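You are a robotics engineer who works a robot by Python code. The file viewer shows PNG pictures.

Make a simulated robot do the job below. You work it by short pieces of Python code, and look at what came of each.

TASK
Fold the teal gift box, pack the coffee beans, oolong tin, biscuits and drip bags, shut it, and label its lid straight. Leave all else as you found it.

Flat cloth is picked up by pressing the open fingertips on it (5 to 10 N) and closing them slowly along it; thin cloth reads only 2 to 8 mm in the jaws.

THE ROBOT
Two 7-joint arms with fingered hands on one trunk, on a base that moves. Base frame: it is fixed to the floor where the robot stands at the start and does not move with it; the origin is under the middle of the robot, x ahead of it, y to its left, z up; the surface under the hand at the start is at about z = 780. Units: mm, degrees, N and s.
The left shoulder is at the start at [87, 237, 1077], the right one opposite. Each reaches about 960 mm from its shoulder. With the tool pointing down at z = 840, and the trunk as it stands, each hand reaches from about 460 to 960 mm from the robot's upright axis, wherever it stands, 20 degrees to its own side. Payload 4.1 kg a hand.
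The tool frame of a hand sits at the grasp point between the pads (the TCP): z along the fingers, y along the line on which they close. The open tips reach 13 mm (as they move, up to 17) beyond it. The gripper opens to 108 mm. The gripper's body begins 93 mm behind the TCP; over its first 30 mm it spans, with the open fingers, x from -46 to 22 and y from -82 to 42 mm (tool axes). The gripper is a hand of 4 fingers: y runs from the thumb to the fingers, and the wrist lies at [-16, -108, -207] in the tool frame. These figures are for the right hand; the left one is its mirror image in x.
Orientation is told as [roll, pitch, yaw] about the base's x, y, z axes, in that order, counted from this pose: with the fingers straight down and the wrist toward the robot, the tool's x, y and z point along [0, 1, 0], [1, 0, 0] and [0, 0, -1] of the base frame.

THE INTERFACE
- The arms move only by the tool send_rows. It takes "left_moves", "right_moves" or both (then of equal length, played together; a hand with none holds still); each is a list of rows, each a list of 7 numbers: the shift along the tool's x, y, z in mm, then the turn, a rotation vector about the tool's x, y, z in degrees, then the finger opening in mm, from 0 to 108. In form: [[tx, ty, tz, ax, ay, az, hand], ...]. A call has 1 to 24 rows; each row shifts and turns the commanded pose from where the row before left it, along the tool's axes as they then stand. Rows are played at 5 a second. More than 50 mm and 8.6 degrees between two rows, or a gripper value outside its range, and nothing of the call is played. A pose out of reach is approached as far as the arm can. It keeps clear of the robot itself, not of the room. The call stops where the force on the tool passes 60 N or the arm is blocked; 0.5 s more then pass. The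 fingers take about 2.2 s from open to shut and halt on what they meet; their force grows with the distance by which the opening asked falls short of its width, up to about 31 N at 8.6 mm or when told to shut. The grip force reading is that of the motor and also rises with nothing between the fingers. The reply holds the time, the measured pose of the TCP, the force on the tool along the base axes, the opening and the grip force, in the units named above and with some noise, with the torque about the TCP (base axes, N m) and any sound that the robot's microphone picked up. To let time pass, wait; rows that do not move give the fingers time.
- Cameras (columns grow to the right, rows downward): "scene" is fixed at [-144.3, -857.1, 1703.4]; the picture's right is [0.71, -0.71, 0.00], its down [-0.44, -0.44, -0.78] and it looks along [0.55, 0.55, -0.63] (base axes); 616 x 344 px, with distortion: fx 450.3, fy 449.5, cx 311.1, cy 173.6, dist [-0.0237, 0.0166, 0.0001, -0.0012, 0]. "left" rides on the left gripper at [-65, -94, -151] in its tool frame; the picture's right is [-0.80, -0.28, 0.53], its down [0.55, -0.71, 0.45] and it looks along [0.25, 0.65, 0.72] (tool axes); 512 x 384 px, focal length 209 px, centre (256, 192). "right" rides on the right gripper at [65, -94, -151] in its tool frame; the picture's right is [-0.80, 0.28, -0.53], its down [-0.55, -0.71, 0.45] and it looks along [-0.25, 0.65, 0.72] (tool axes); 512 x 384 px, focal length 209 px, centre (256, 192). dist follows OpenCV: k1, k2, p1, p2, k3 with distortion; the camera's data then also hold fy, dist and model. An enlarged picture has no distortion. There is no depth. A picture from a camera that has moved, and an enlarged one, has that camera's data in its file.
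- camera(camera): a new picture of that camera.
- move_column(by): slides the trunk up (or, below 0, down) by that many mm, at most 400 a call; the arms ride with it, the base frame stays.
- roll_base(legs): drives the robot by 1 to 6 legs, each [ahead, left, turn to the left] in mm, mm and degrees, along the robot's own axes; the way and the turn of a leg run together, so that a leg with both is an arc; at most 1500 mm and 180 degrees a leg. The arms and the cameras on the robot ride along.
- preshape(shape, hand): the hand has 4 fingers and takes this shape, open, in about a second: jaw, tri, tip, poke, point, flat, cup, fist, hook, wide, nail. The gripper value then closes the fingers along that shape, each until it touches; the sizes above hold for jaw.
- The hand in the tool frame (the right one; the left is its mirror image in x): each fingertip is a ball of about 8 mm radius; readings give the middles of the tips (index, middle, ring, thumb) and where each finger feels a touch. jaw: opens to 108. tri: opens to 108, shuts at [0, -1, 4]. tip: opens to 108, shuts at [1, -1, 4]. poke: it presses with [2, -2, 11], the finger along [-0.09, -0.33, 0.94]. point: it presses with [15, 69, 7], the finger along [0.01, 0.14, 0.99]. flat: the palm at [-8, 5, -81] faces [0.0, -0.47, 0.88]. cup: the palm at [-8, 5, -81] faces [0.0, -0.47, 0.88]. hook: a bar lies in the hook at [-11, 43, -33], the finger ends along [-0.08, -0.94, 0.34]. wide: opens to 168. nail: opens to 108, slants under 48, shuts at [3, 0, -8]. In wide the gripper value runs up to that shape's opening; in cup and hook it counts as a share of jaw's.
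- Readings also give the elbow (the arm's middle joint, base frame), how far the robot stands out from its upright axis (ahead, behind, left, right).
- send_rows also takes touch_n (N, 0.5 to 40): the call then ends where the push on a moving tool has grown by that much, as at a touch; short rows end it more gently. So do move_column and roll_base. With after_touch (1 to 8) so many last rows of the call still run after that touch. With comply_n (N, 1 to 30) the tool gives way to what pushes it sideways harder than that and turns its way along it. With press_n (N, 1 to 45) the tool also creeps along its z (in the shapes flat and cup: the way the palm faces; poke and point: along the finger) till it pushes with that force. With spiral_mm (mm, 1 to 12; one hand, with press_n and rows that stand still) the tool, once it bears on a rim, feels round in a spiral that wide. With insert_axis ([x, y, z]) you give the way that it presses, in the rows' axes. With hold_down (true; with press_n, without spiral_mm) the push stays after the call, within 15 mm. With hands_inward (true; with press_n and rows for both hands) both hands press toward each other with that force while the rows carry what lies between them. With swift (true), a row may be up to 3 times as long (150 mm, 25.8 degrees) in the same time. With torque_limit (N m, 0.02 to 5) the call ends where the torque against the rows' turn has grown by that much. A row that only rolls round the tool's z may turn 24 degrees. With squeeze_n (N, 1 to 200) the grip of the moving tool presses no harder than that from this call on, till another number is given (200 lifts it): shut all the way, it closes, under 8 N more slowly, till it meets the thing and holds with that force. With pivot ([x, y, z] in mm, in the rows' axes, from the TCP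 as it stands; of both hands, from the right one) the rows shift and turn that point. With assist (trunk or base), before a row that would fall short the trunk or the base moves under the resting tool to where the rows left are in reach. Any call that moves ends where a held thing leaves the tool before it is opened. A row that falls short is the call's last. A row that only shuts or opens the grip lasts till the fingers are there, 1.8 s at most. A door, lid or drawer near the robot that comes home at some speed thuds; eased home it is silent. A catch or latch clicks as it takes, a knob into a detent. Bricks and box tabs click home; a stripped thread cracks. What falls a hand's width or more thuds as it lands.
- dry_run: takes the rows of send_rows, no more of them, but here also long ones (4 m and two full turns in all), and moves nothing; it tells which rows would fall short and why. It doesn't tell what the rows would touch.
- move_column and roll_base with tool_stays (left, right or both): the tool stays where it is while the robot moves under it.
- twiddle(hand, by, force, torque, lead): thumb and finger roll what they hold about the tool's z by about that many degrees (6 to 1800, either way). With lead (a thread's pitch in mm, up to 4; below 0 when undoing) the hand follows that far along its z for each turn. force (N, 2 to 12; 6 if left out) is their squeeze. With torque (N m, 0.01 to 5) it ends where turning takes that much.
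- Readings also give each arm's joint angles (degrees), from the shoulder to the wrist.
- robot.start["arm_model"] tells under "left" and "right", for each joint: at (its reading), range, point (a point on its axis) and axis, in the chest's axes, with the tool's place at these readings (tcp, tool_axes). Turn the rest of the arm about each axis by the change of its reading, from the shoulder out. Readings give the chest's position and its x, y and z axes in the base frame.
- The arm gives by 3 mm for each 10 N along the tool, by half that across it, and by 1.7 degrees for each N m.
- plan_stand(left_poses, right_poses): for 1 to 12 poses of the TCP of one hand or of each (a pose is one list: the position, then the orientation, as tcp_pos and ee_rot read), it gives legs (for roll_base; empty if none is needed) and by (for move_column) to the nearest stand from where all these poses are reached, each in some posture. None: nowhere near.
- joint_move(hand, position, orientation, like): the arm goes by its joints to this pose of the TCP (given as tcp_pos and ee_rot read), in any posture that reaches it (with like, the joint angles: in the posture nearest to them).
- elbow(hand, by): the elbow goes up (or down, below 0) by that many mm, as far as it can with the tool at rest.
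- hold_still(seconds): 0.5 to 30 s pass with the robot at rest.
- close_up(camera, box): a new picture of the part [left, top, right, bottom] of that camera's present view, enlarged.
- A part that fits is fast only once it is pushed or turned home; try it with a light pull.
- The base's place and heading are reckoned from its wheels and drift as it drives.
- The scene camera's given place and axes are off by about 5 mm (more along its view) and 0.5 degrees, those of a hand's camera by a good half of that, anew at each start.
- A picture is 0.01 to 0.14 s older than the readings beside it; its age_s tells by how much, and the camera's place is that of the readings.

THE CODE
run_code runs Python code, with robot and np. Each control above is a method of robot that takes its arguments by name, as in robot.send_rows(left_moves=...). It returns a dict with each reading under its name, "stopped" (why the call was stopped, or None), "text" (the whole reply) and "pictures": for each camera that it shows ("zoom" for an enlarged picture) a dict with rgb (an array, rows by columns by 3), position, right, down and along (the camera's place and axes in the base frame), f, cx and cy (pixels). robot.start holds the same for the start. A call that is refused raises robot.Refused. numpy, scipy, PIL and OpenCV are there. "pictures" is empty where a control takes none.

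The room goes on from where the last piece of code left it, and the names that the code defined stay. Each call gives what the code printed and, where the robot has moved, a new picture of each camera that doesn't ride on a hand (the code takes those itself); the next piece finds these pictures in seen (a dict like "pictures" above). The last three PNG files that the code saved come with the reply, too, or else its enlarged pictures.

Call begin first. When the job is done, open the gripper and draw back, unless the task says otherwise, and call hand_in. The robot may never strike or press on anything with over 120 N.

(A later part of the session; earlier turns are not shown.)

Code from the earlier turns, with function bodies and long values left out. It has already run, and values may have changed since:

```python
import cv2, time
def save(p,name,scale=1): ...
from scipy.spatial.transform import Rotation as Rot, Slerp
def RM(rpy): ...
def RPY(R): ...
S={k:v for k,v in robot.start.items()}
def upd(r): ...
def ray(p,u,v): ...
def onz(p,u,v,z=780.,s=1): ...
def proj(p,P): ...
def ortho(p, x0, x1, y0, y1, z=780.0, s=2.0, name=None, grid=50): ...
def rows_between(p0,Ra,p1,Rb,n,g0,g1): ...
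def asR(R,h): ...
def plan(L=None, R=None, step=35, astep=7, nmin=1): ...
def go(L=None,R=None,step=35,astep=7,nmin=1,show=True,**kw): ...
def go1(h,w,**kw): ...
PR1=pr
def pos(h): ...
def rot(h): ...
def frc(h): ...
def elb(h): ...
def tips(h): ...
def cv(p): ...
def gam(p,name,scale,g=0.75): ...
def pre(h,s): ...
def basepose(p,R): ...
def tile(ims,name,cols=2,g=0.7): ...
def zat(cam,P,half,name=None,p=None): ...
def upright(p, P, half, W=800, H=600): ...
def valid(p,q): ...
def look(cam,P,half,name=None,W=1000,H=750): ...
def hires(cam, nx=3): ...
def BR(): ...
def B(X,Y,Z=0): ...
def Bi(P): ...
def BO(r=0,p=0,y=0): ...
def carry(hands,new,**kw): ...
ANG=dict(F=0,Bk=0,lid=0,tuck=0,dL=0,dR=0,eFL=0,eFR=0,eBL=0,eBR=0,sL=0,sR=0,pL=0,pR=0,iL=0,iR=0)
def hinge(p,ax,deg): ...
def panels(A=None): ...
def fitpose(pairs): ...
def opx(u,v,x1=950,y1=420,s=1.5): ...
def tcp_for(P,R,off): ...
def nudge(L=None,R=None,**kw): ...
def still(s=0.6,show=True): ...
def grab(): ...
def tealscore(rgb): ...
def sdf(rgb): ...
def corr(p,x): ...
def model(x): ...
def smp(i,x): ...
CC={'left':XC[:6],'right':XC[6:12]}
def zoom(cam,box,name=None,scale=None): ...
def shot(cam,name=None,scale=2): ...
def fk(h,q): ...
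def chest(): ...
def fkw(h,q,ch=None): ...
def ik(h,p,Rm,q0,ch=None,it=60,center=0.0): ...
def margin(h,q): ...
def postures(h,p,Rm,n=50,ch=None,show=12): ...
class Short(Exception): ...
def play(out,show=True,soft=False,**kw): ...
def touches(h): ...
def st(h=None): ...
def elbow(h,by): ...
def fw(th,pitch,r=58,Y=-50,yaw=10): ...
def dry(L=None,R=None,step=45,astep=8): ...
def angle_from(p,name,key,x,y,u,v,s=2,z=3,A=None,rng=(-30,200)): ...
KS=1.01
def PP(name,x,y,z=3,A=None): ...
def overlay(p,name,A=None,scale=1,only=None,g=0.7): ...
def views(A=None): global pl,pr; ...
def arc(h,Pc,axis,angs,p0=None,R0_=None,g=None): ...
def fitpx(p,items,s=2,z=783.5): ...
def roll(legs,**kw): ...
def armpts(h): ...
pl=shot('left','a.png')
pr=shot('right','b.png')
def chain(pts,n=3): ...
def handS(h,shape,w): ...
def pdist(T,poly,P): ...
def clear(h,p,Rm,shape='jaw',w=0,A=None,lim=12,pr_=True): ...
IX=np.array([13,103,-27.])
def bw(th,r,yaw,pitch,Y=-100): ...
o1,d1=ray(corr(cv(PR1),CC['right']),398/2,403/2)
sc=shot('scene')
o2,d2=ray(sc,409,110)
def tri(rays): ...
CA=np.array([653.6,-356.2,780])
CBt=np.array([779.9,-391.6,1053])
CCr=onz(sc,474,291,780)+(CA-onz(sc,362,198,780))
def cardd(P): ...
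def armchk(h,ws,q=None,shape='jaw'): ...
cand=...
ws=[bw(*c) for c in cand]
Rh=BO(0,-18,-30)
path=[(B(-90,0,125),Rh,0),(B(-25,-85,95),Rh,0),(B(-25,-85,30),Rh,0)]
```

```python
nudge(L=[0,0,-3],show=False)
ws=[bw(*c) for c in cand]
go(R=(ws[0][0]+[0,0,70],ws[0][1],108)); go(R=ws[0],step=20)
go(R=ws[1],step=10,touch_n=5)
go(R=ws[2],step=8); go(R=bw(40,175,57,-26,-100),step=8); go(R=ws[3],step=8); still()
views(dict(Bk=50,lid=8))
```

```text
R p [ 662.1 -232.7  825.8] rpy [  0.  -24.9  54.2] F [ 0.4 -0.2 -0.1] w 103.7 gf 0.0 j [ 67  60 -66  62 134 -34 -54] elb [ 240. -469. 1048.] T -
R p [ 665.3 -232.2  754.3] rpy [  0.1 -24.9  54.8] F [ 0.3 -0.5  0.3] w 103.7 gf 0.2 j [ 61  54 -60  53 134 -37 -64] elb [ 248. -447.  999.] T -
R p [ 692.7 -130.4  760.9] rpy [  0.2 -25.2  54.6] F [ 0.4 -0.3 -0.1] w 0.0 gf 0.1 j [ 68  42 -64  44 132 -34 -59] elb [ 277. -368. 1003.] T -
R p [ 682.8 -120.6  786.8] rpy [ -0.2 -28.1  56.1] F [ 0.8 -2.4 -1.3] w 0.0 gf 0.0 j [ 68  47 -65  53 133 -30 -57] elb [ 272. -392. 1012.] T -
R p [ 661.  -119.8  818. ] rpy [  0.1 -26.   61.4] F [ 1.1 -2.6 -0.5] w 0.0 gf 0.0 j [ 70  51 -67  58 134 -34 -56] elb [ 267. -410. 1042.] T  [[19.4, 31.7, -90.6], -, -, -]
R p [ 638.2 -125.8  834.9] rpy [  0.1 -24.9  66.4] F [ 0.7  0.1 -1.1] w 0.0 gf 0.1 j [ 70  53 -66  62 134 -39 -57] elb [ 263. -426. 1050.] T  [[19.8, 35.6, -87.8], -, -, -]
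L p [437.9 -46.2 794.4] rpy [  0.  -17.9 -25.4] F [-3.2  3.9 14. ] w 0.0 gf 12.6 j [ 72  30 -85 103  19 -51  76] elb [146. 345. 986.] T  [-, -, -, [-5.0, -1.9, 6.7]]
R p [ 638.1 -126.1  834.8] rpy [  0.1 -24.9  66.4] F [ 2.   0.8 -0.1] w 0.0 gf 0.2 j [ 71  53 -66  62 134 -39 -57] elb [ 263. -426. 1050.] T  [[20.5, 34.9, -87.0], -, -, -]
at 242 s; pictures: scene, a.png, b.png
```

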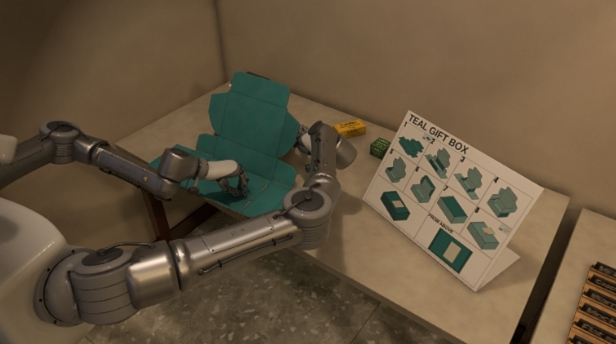

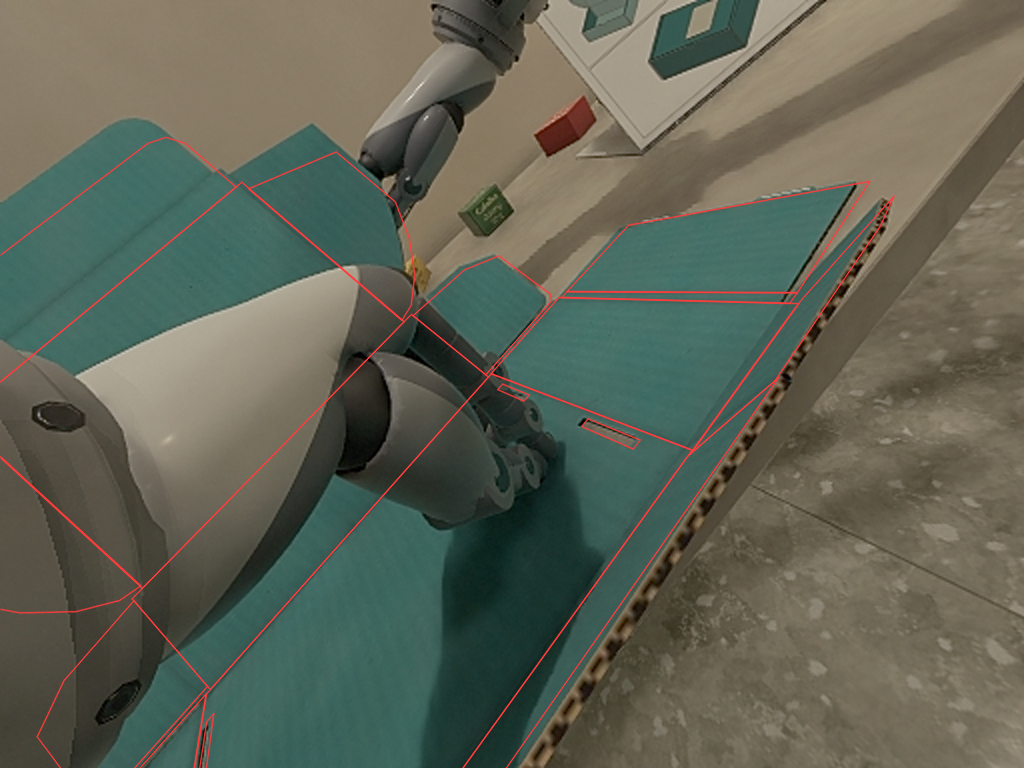

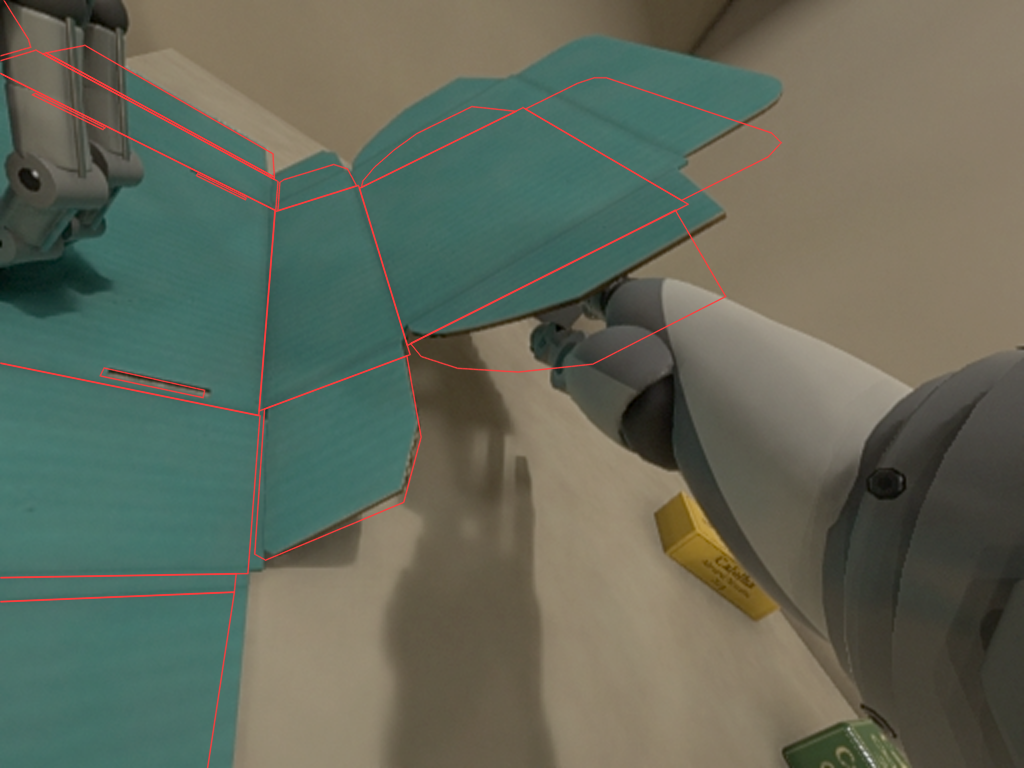

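```python
for c in ((60,145,70,-23,-100),(72,125,78,-21,-100),(85,112,85,-20,-100),(98,105,88,-20,-100)):
    go(R=bw(*c),step=7,show=False); still(0.6,False); print(c,frc('right').round(1),touches('right'),frc('left').round(1),touches('left'))
views(dict(Bk=98,lid=10))
```

```text
(60, 145, 70, -23, -100) [ 1.2 -1.4 -0.4]  [[19.9, 39.7, -82.4], -, -, -] [-2.3  3.7 13.6]  [-, -, -, [-5.3, -2.4, 7.4]]
(72, 125, 78, -21, -100) [ 1.7 -1.1  0.4]  [[19.7, 56.3, -70.1], -, -, -] [-2.7  3.7 13.8]  [-, -, -, [-4.8, -1.5, 6.7]]
(85, 112, 85, -20, -100) [ 2.1  0.4 -0.6]  [[20.8, 97.0, -47.5], -, -, -] [-3.   3.3 13. ]  [-, -, -, [-5.1, -1.5, 6.7]]
(98, 105, 88, -20, -100) [0.1 0.3 0.8]  [[20.9, 92.9, -38.8], -, -, [21.0, 56.1, -30.2]] [-3.   3.7 12.7]  [-, -, -, [-4.5, -0.4, 7.3]]
at 250 s; pictures: scene, a.png, b.png
```

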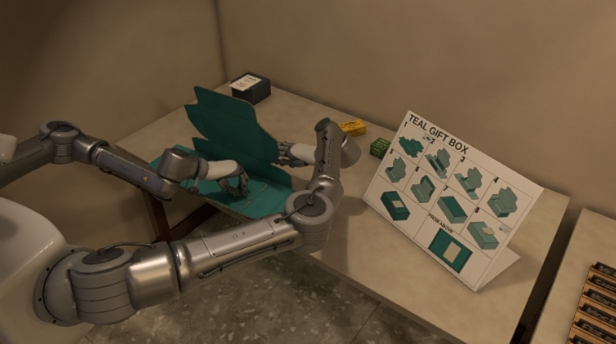

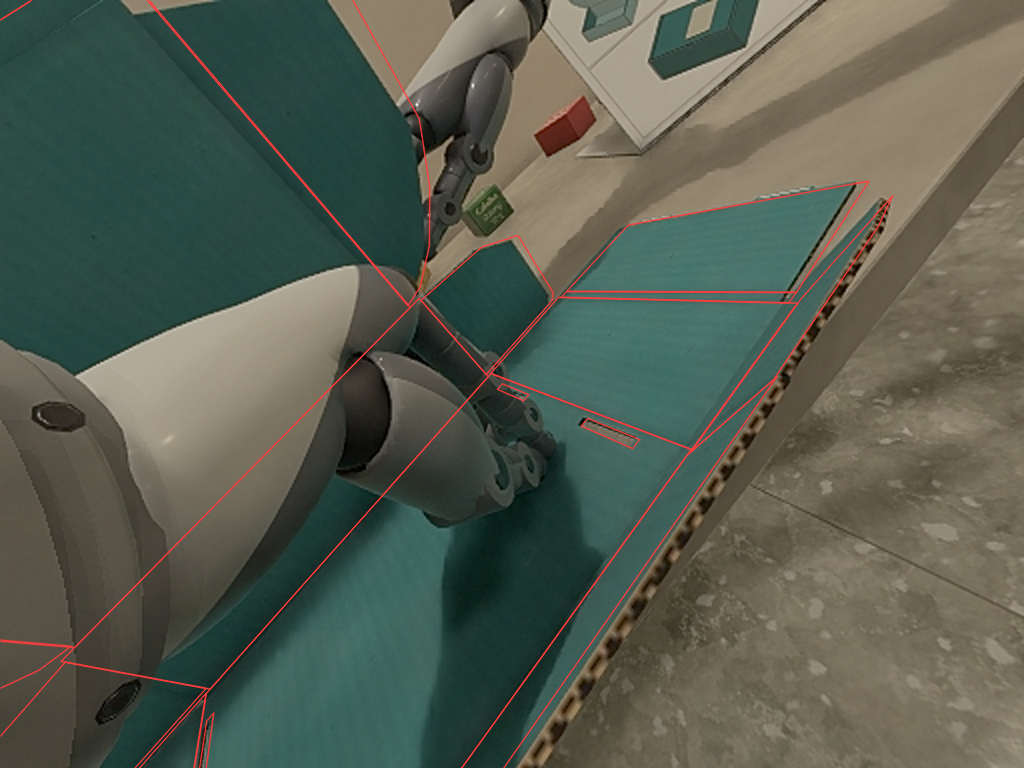

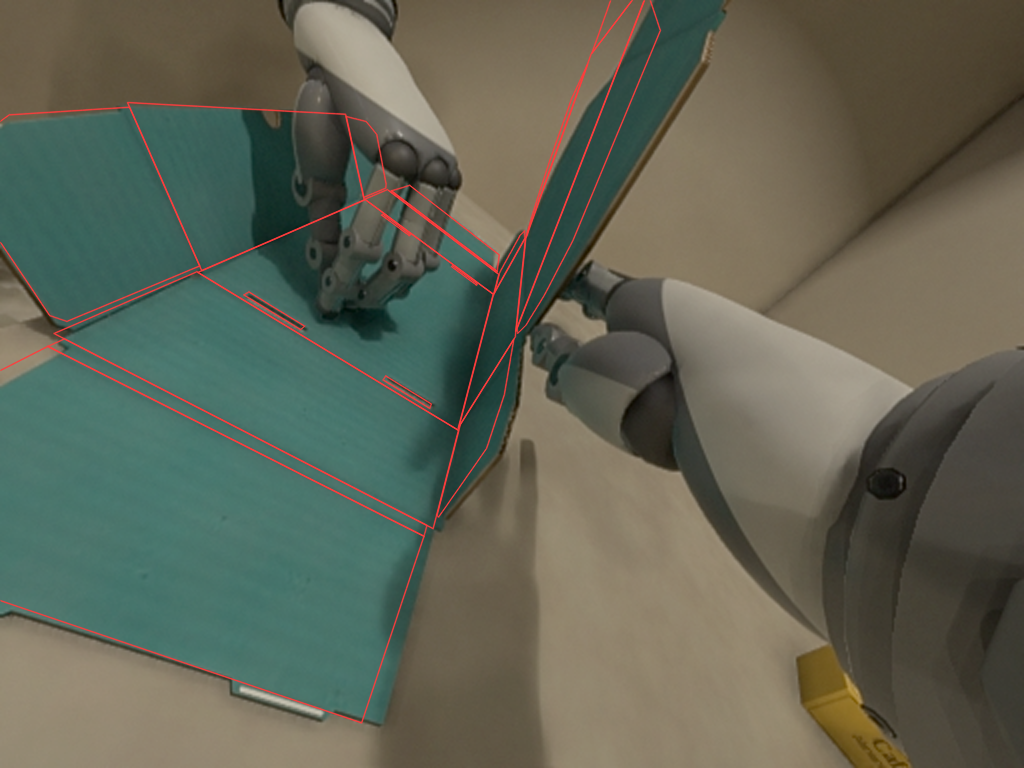

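```python
for c in ((108,103,88,-20,-100),(119,103,88,-20,-100)):
    go(R=bw(*c),step=7,show=False); still(0.6,False); print(c,frc('right').round(1),touches('right'),frc('left').round(1),touches('left'))
pr=shot('right'); overlay(pr,'c.png',A=dict(Bk=117,lid=5),scale=2)
go(R=[bw(100,103,88,-20,-100),bw(75,110,88,-20,-110)],step=7); still(1,False)
views(dict(Bk=90,lid=0))
```

```text
(108, 103, 88, -20, -100) [ 1.7 -0.4 -1.4]  [[20.2, 103.3, -24.6], -, -, [19.1, 56.7, -31.1]] [-3.7  3.9 13.4]  [-, -, -, [-4.5, -1.8, 6.8]]
(119, 103, 88, -20, -100) [ 4.  -1.3 -2.5]  [[18.6, 100.6, -20.5], -, -, [19.3, 56.6, -27.9]] [-4.8  3.  12.8]  [-, -, -, [-4.4, -1.1, 7.3]]
R p [ 602.7 -146.9  826.6] rpy [ -0.4 -19.6  92.8] F [-0.5 -0.2  0.7] w 0.4 gf 0.0 j [ 74  43 -57  35 133 -78 -81] elb [ 285. -354. 1043.] T -
at 258 s; pictures: scene, c.png, a.png, b.png
```

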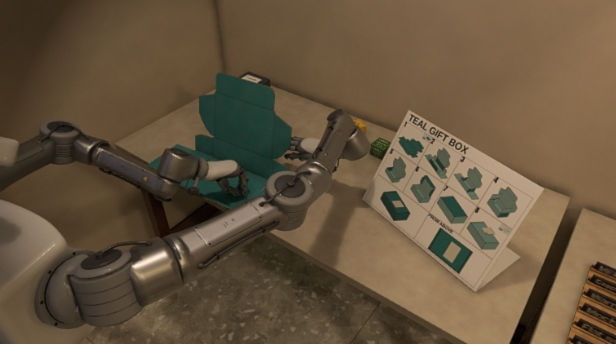

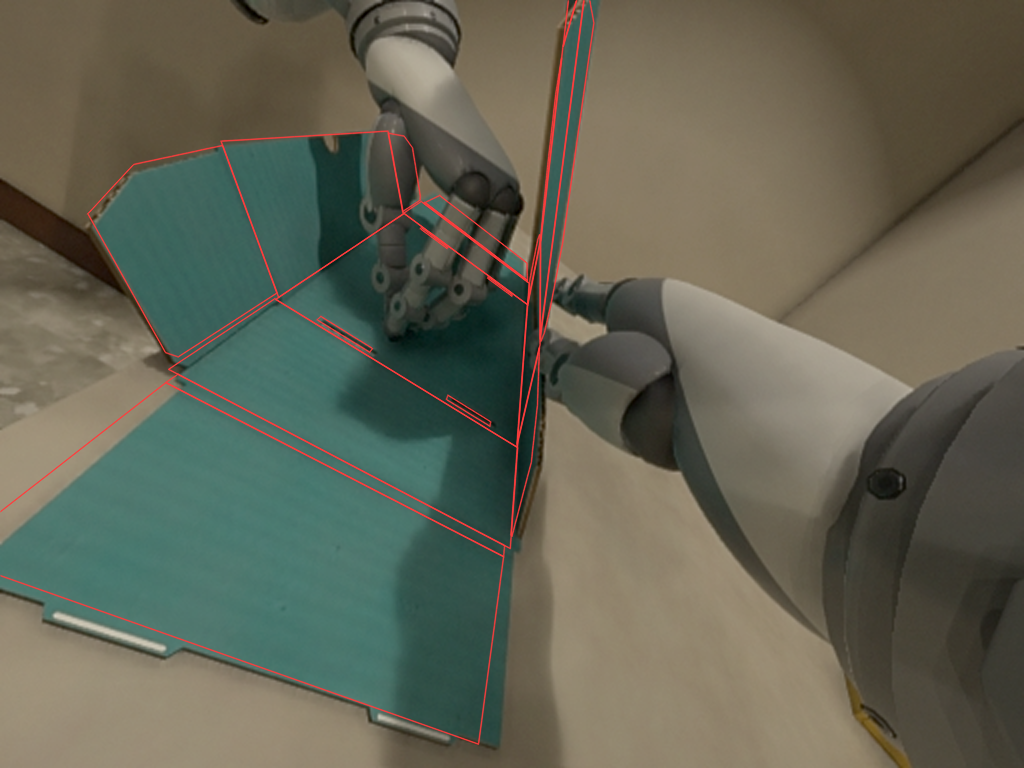

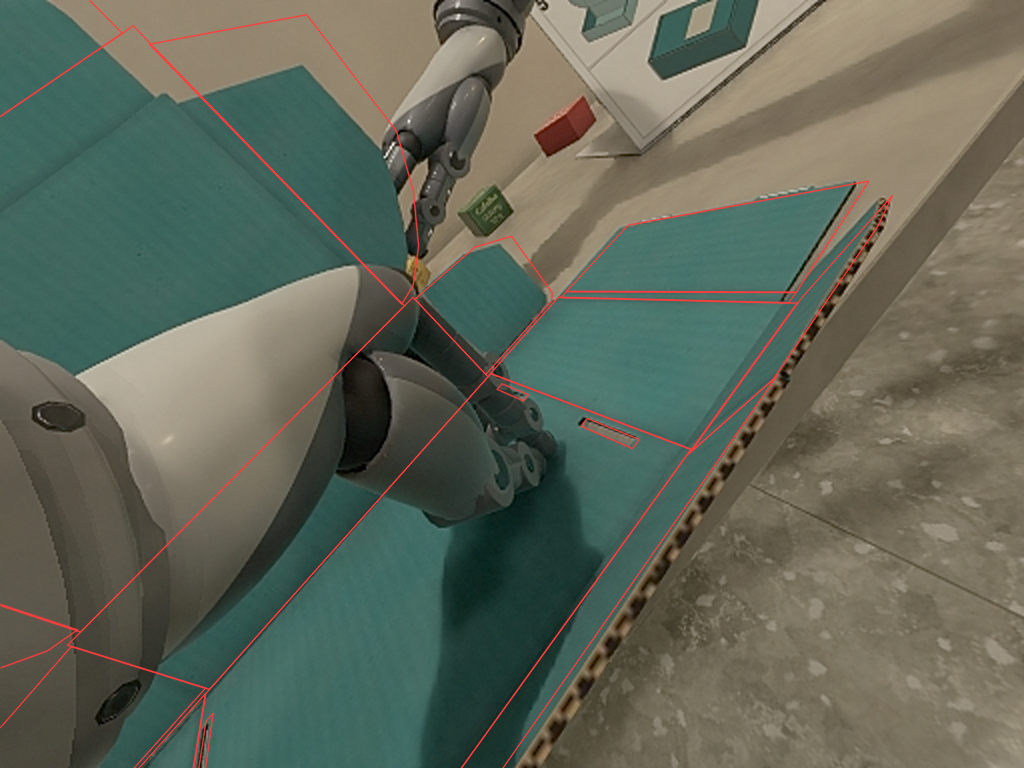

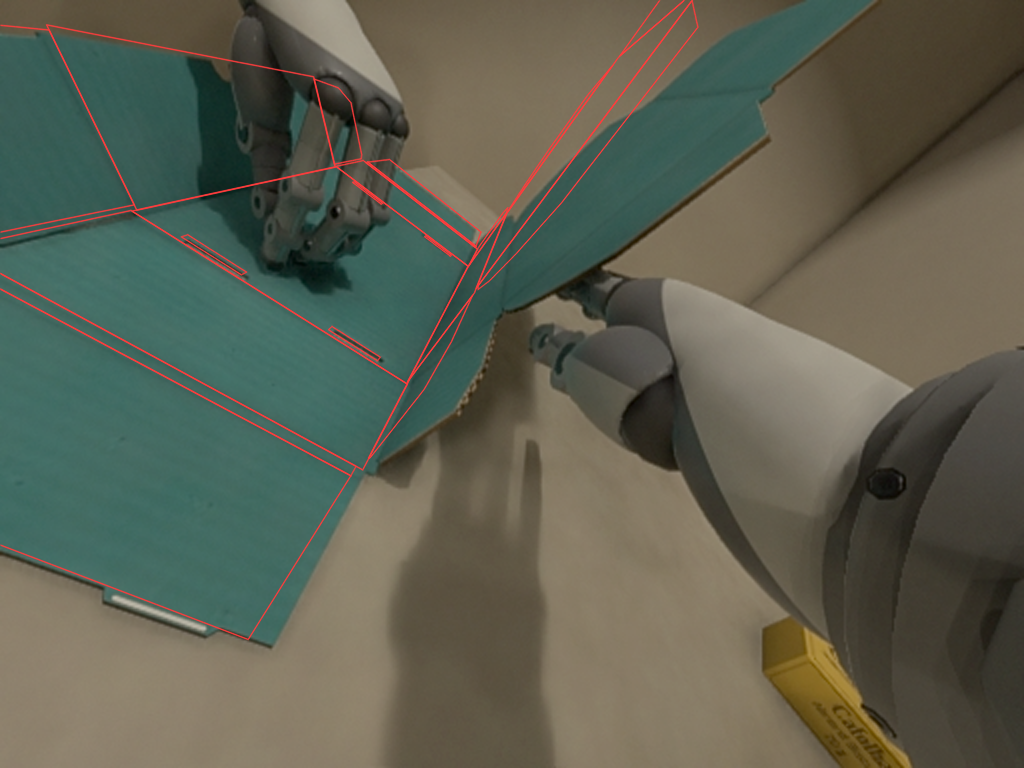

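```python
go(R=bw(60,105,88,-20,-112),step=7); still(1,False)
pr=shot('right'); overlay(pr,'b.png',A=dict(Bk=72,lid=-2),scale=2)
for c in ((-15,-50,-38,-15),(-20,-50,-35,-15),(-10,-50,-42,-10),(-25,-50,-32,-15)):
    print(c); clear('left',B(c[0],c[1],14),BO(0,c[2],c[3]),'jaw',0,A=dict(Bk=137,lid=3),lim=12)
dry(L=[(B(-20,-50,40),BO(0,-35,-15)),(B(-20,-50,12),BO(0,-35,-15))])
```

```text
>> right hand out of reach, approached as far as the arm can: row 2 (row 2: the arm is stretched; short by 3.0 mm and 0.0 degrees)
R p [ 611.4 -148.9  820.8] rpy [ -0.4 -19.6  92.8] F [-0.   1.2 -0.7] w 0.4 gf 0.0 j [ 77  36 -50  19 126 -84 -87] elb [ 292. -306. 1048.] T -
Traceback (most recent call last):
  File "code46", line 2, in <module>
    go(R=bw(60,105,88,-20,-112),step=7); still(1,False)
    ~~^^^^^^^^^^^^^^^^^^^^^^^^^^^^^^^^^
  File "code4", line 47, in go
    return play(plan(L,R,step,astep,nmin),show=show,**kw)
  File "code27", line 16, in play
    if short and not soft: raise Short('fell short')
                           ^^^^^^^^^^^^^^^^^^^^^^^^^
Short: fell short
at 259 s; pictures: scene
```

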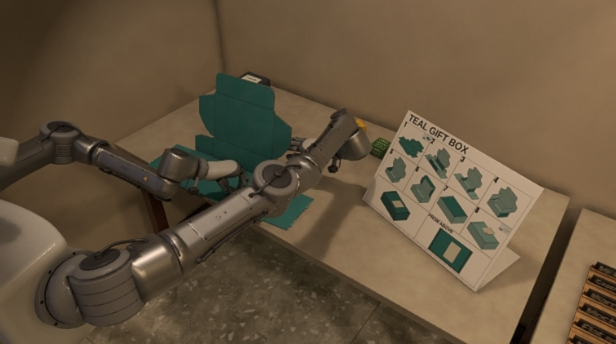

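```python
pr=shot('right'); overlay(pr,'b.png',A=dict(Bk=74,lid=-2),scale=2)
for c in ((-15,-50,-38,-15),(-20,-50,-35,-15),(-10,-50,-42,-10),(-25,-50,-32,-15)):
    print(c); clear('left',B(c[0],c[1],14),BO(0,c[2],c[3]),'jaw',0,A=dict(Bk=137,lid=3),lim=12)
dry(L=[(B(-20,-50,40),BO(0,-35,-15)),(B(-20,-50,12),BO(0,-35,-15))])
```

```text
(-15, -50, -38, -15)
  clr l idx/table:8 idx/base:5 idx/lid:-2 mid/table:8 mid/base:5 mid/lid:-5 ring/table:11 ring/base:8 ring/lid:-8 thb/table:-2 thb/base:-5 thb/F:8 palm/F:6 palm/lid:-6 wrist/F:5
(-20, -50, -35, -15)
  clr l idx/table:7 idx/base:4 idx/lid:-3 mid/table:7 mid/base:4 mid/lid:-6 ring/table:11 ring/base:8 ring/lid:-9 thb/table:-2 thb/base:-5 palm/lid:-7
(-10, -50, -42, -10)
  clr l idx/table:8 idx/base:5 idx/lid:0 mid/table:8 mid/base:5 mid/lid:-2 ring/table:11 ring/base:8 ring/lid:-4 thb/table:-2 thb/base:-5 thb/F:1 palm/F:-3 palm/lid:-1 wrist/F:0
(-25, -50, -32, -15)
  clr l idx/table:7 idx/base:4 idx/lid:-3 mid/table:7 mid/base:4 mid/lid:-7 ring/table:10 ring/base:7 ring/lid:-10 thb/table:-1 thb/base:-4 palm/lid:-8
DRY: every row is in reach
at 259 s; pictures: scene, b.png
```

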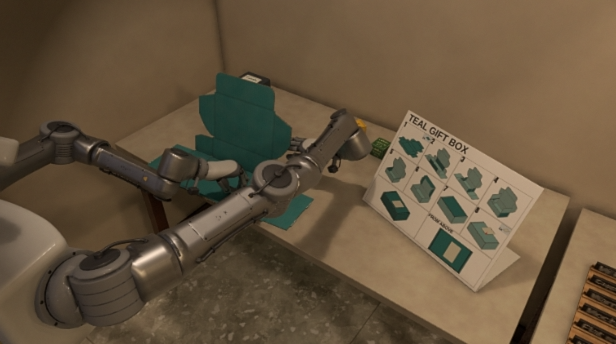

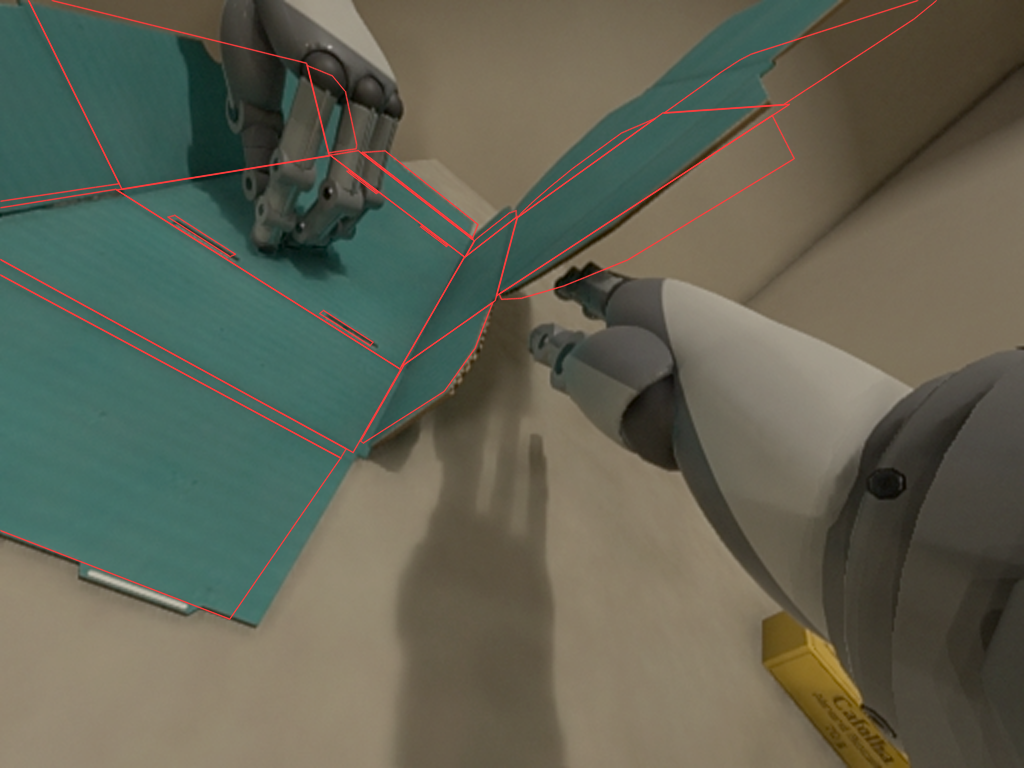

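```python
ANG.update(Bk=74,lid=3,dR=15)
go(R=[bw(80,108,88,-20,-105),bw(100,103,88,-20,-100),bw(117,103,88,-20,-100)],step=7)
for i in range(4):
    still(5,False); print(frc('right').round(1))
go(R=[bw(100,103,88,-20,-100),bw(72,110,86,-20,-110)],step=7); still(1,False)
views()
```

```text
R p [ 524.2 -144.8  818.8] rpy [  0.5 -20.3  92.1] F [ 3.6 -1.2 -2.2] w 0.4 gf 0.1 j [ 66  60 -61  74 137 -60 -69] elb [ 244. -468. 1036.] T  [-, -, -, [18.1, 55.0, -27.0]]
[ 2.6 -3.2  0.3]
[ 0.2 -1.3  0.2]
[ 1.1 -0.6  0.3]
[ 1.8 -0.2 -0.3]
R p [ 609.4 -147.4  822.8] rpy [ -0.5 -19.9  90.5] F [ 0.   0.  -0.4] w 0.4 gf 0.1 j [ 73  42 -55  35 131 -76 -80] elb [ 283. -355. 1041.] T -
at 286 s; pictures: scene, a.png, b.png
```

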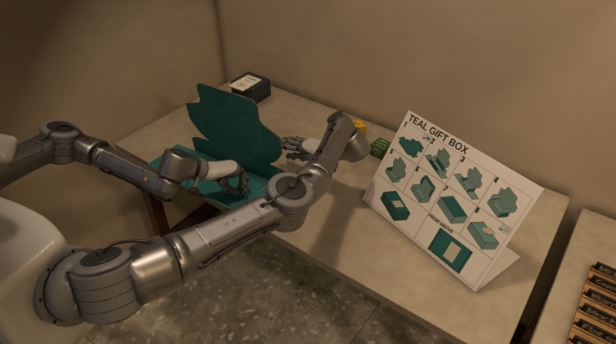

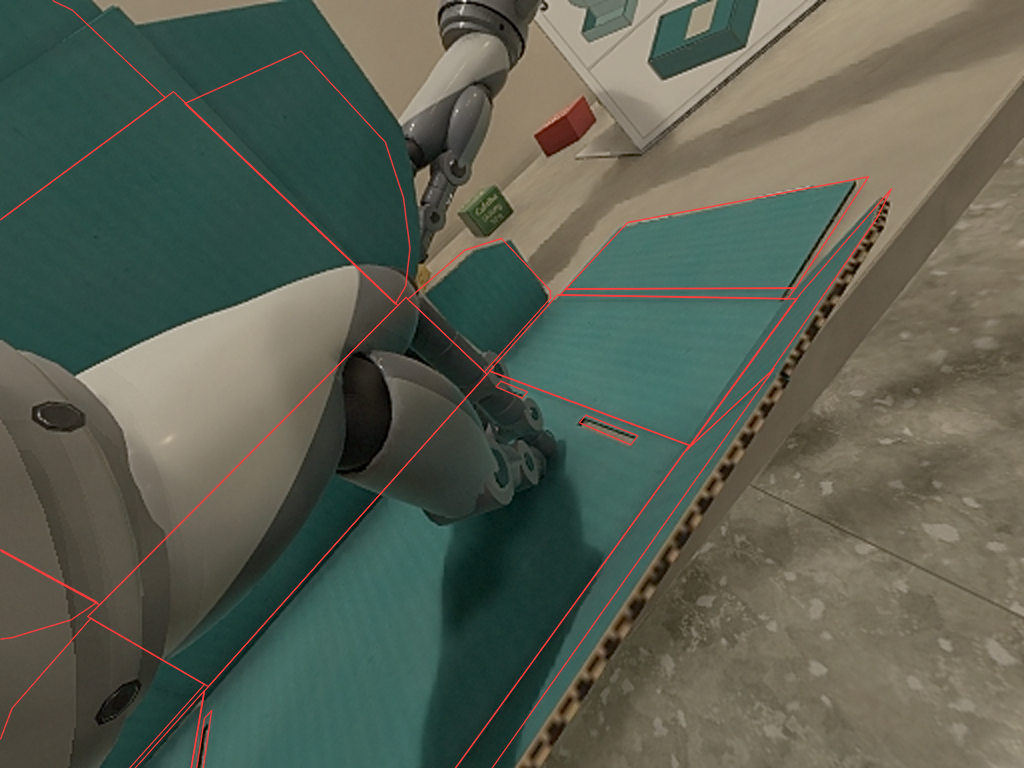

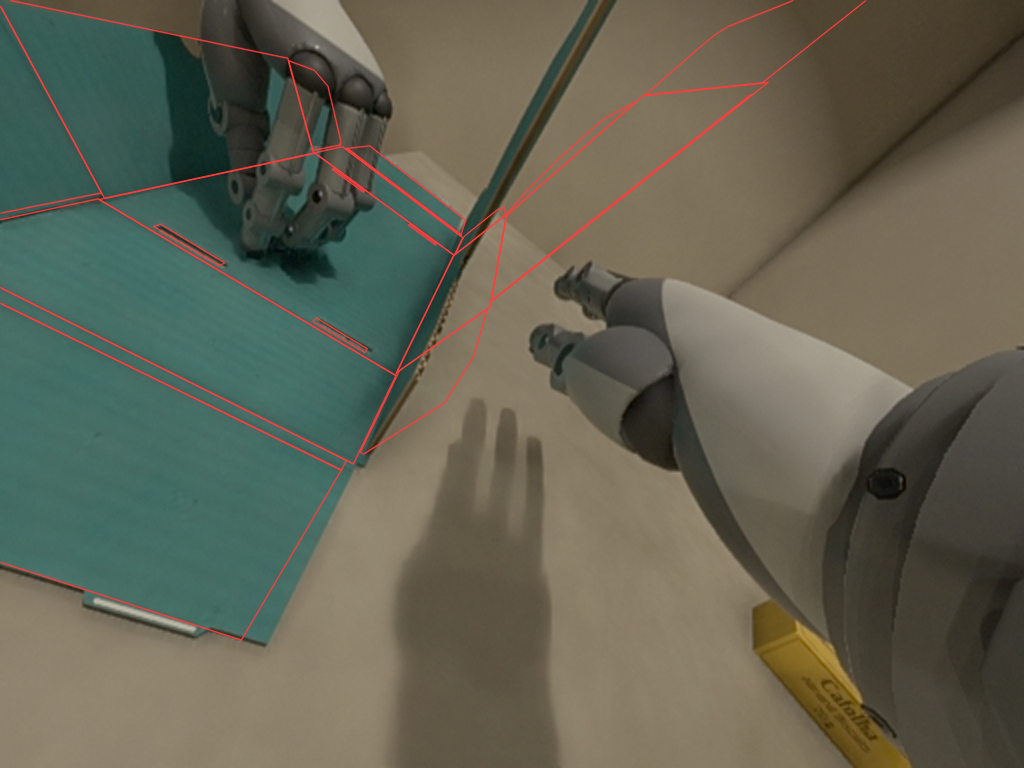

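```python
print(angle_from(pl,'lid','Bk',314,-114,117,10,A=dict(lid=0)),angle_from(pr,'Bk','Bk',155.2,-122,464,258))
still(30,False)
ANG.update(Bk=90,lid=5,dR=8)
views()
```

```text
(np.float64(92.5), np.float64(2.8)) (np.float64(94.0), np.float64(9.9))
at 316 s; pictures: scene, a.png, b.png
```

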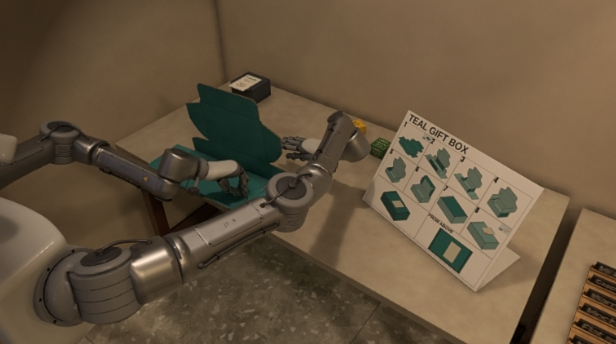

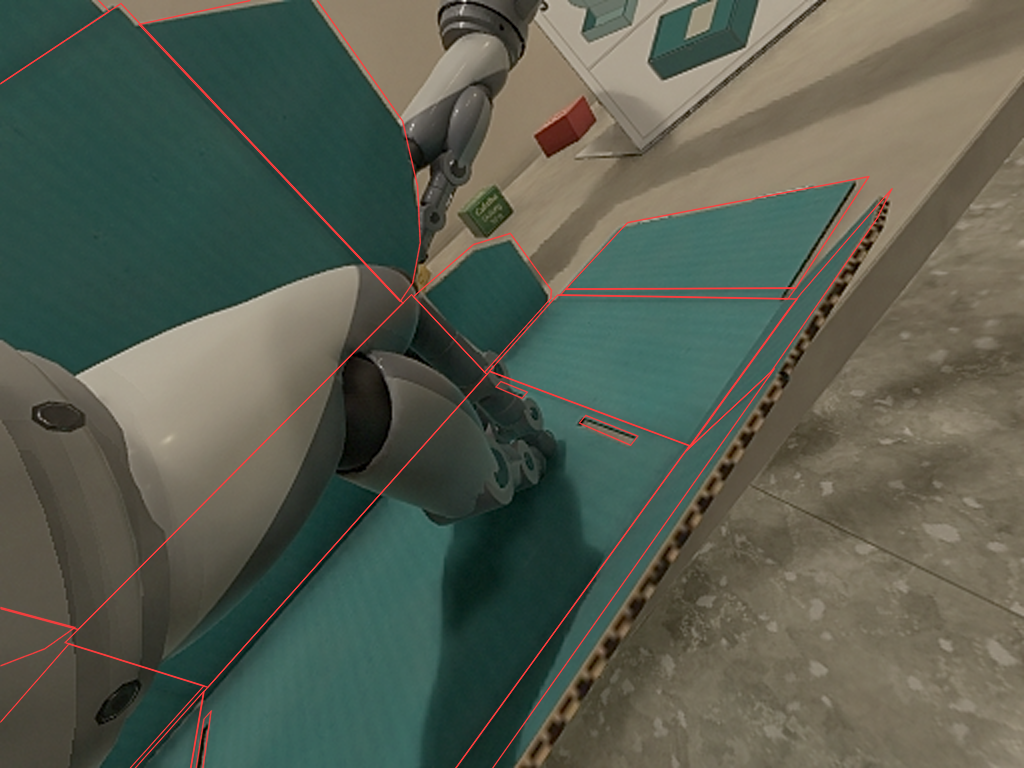

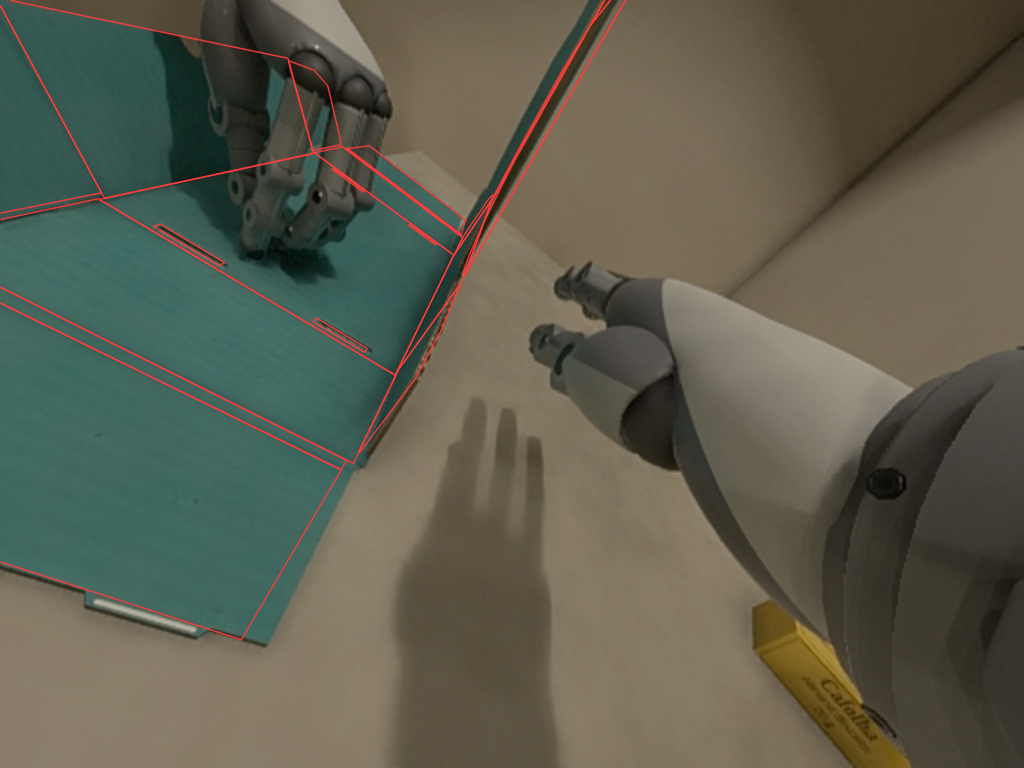

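```python
ws=[bw(78,108,86,-20,-190),(bw(90,108,80,-20,-200)[0]+[-70,0,0],BO(0,-20,80),108),(B(-30,-260,130),BO(0,-5,70),108)]
for w in ws: clear('right',w[0],w[1],'flat')
armchk('right',ws,shape='flat')
go(R=ws,step=20)
pre('right','jaw')
nudge(L=[0,0,40]); go(L=[(B(-50,-40,125),BO(0,-18,-25)),(B(-150,70,130),BO(0,-30,-5),24)])
TH_L=lambda w:np.array([1.,-w/2-9,3.])
def fwl(th,pitch,r=56,Y=42,yaw=0,w=22):
    a=np.radians(th); P=B(-82.3-r*np.cos(a)-11*np.sin(a),Y,3+r*np.sin(a)-11*np.cos(a)); R=BO(0,pitch,yaw)
    return (tcp_for(P,R,TH_L(w)),R,w)
hold=(B(18,-25,15),BO(0,2,75),40)
clear('right',hold[0],hold[1],'jaw',40,A=dict(F=113),lim=20)
for th,p in ((42,-42),(70,-28),(95,-15),(113,-8)):
    w=fwl(th,p); clear('left',w[0],w[1],'jaw',22,A=dict(F=max(th,50)),lim=6)
views()
```

```text
clr r 
  clr r 
  clr r 
   q [ 72  45 -52  27 131 -85 -86] e0.000 mg 25 card 56 tbl 128 elb [ 282. -375. 1045.]
   q [ 60  72 -59  82 140 -55 -69] e0.000 mg 24 card 156 tbl 133 elb [ 191. -542. 1063.]
   q [ 78  83 -74 108 118 -46 -29] e0.000 mg 36 card 275 tbl 241 elb [ 163. -560. 1155.]
R p [ 445.9 -223.9  910.9] rpy [-0.1 -5.1 74.5] F [-0.1  0.7 -0.1] w 0.4 gf 0.0 j [ 75  84 -71 109 117 -47 -28] elb [ 163. -565. 1149.] T -
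right jaw w 106.0 [[8.8, 61.4, 4.2], [-9.9, 64.5, 3.8], [-27.6, 65.0, -1.0], [-6.7, -55.4, 4.0]]
L p [437.7 -48.  827.6] rpy [ -0.  -17.5 -25.3] F [-0.2 -0.1 -0.1] w 0.0 gf 11.7 j [ 75  31 -83 105  23 -53  75] elb [ 144.  347. 1008.] T -
L p [302.4  97.8 909.7] rpy [ -0.2 -30.4  -0.6] F [-0.3  0.5  0. ] w 21.5 gf 0.2 j [ 68  50 -83 143   2 -92  96] elb [  72.  453. 1014.] T -
  clr r idx/table:2 idx/base:-1 mid/table:2 mid/base:-1 ring/table:6 ring/base:3 ring/Bk:16 ring/lid:15 thb/table:5 thb/base:2 palm/lid:9 wrist/lid:15 wrist/tuck:16 wrist/dR:12
  clr l 
  clr l thb/F:0
  clr l thb/F:0
  clr l thb/F:0
at 325 s; pictures: scene, a.png, b.png
```

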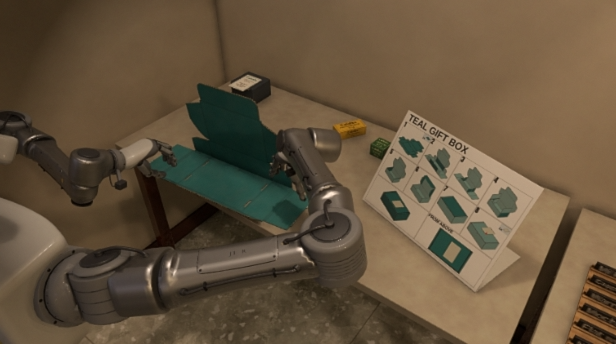

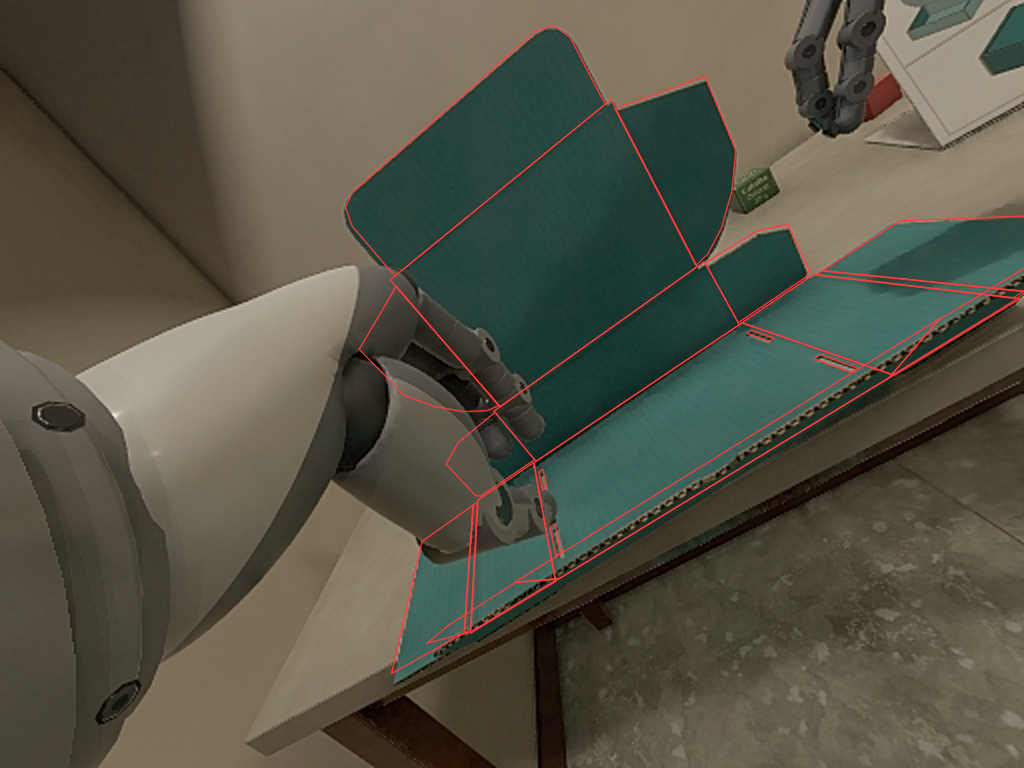

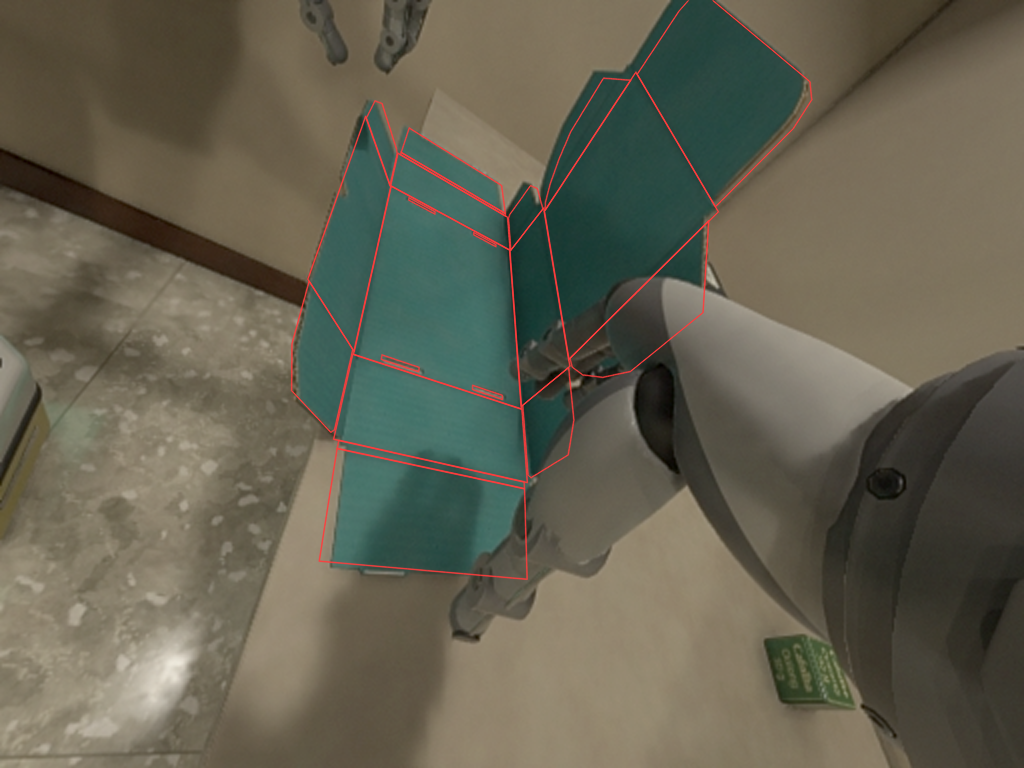

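```python
ANG.update(F=47,dL=8)
def press(h,N=12,Z=0,d=30):
    go1(h,(pos(h)-[0,0,d],None,None),step=3,touch_n=4,show=False)
    for i in range(4):
        still(0.5,False); f=frc(h)[2]
        if f>N-1.5: break
        go1(h,(pos(h)-[0,0,min(6,(N-f)*0.55)],None,None),show=False)
    st(h)
Rh=BO(0,2,65)
go(R=[(B(5,-25,120),Rh,40),(B(5,-25,28),Rh,40)])
press('right',15)
w=fwl(42,-43)
elbow('left',-70)
path=[(w[0]-w[1][:,2]*45,w[1],22),w]+[fwl(th,np.interp(th,[42,113],[-43,-8])) for th in range(52,114,10)]
if dry(L=path):
    go(L=path[0]); go(L=path[1],step=8,touch_n=4)
    for w in path[2:]:
        go(L=w,step=6,show=False); print(frc('left').round(1),frc('right').round(1))
    st()
views(dict(F=112))
```

```text
R p [462.6  12.1 807.3] rpy [ 0.3  2.3 69.5] F [-0.1  0.1 -0.9] w 40.8 gf 0.2 j [ 81  50 -85 100  82 -41  13] elb [ 279. -383. 1096.] T -
R p [461.9  14.3 796.5] rpy [ 0.2  1.4 69.5] F [ 0.2 -0.5 15.2] w 40.5 gf 0.1 j [ 80  49 -85  99  80 -40  13] elb [ 281. -382. 1085.] T  [[11.7, 26.7, 13.4], [-13.4, 24.5, 13.0], -, -]
L p [300.7  98.  909.3] rpy [  0.1 -30.3  -0.7] F [ 0.2 -0.3  0.2] w 23.6 gf 0.1 j [ 57  44 -72 141   0 -94  85] elb [ 59. 441. 952.] T -
DRY: every row is in reach
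L p [306.5  66.3 860.5] rpy [  0.2 -43.1   4.5] F [-0.3 -0.8 -0.9] w 22.0 gf 0.0 j [ 51  35 -83 131 -28 -97  89] elb [ 58. 394. 884.] T -
L p [333.4  69.8 827.4] rpy [  0.2 -43.1   4.5] F [-0.3  0.1  0.3] w 22.0 gf 0.1 j [ 50  35 -84 124 -29 -90  93] elb [ 53. 396. 878.] T -
[-1.5  0.3 -0.6] [ 0.6  4.1 12.9]
[-0.2  0.6 -1.3] [-0.7  2.7 15. ]
[-1.7  0.2 -2.5] [ 0.5  1.5 14.5]
[-3.1 -1.  -2.2] [ 1.1  2.8 14.2]
[-3.1  0.9 -1.8] [ 0.5  1.6 14.3]
[-3.7  0.5 -1.4] [ 0.2  1.9 14.9]
[-4.5 -1.1 -1.4] [ 0.2  0.2 15.3]
L p [399.3  74.9 846.8] rpy [ 0.2 -8.9  4.5] F [-4.5 -1.1 -1.4] w 22.3 gf 0.0 j [ 63  34 -66 116  27 -89  79] elb [110. 377. 960.] T  [-, -, -, [1.7, -14.2, 6.4]]
R p [461.8  14.4 795.6] rpy [ 0.3  1.2 69.8] F [ 0.2  0.2 15.3] w 40.0 gf 0.0 j [ 80  49 -85  99  81 -40  13] elb [ 282. -388. 1086.] T  [[11.0, 28.7, 13.3], [-14.2, 24.0, 12.4], -, -]
at 345 s; pictures: scene, a.png, b.png
```

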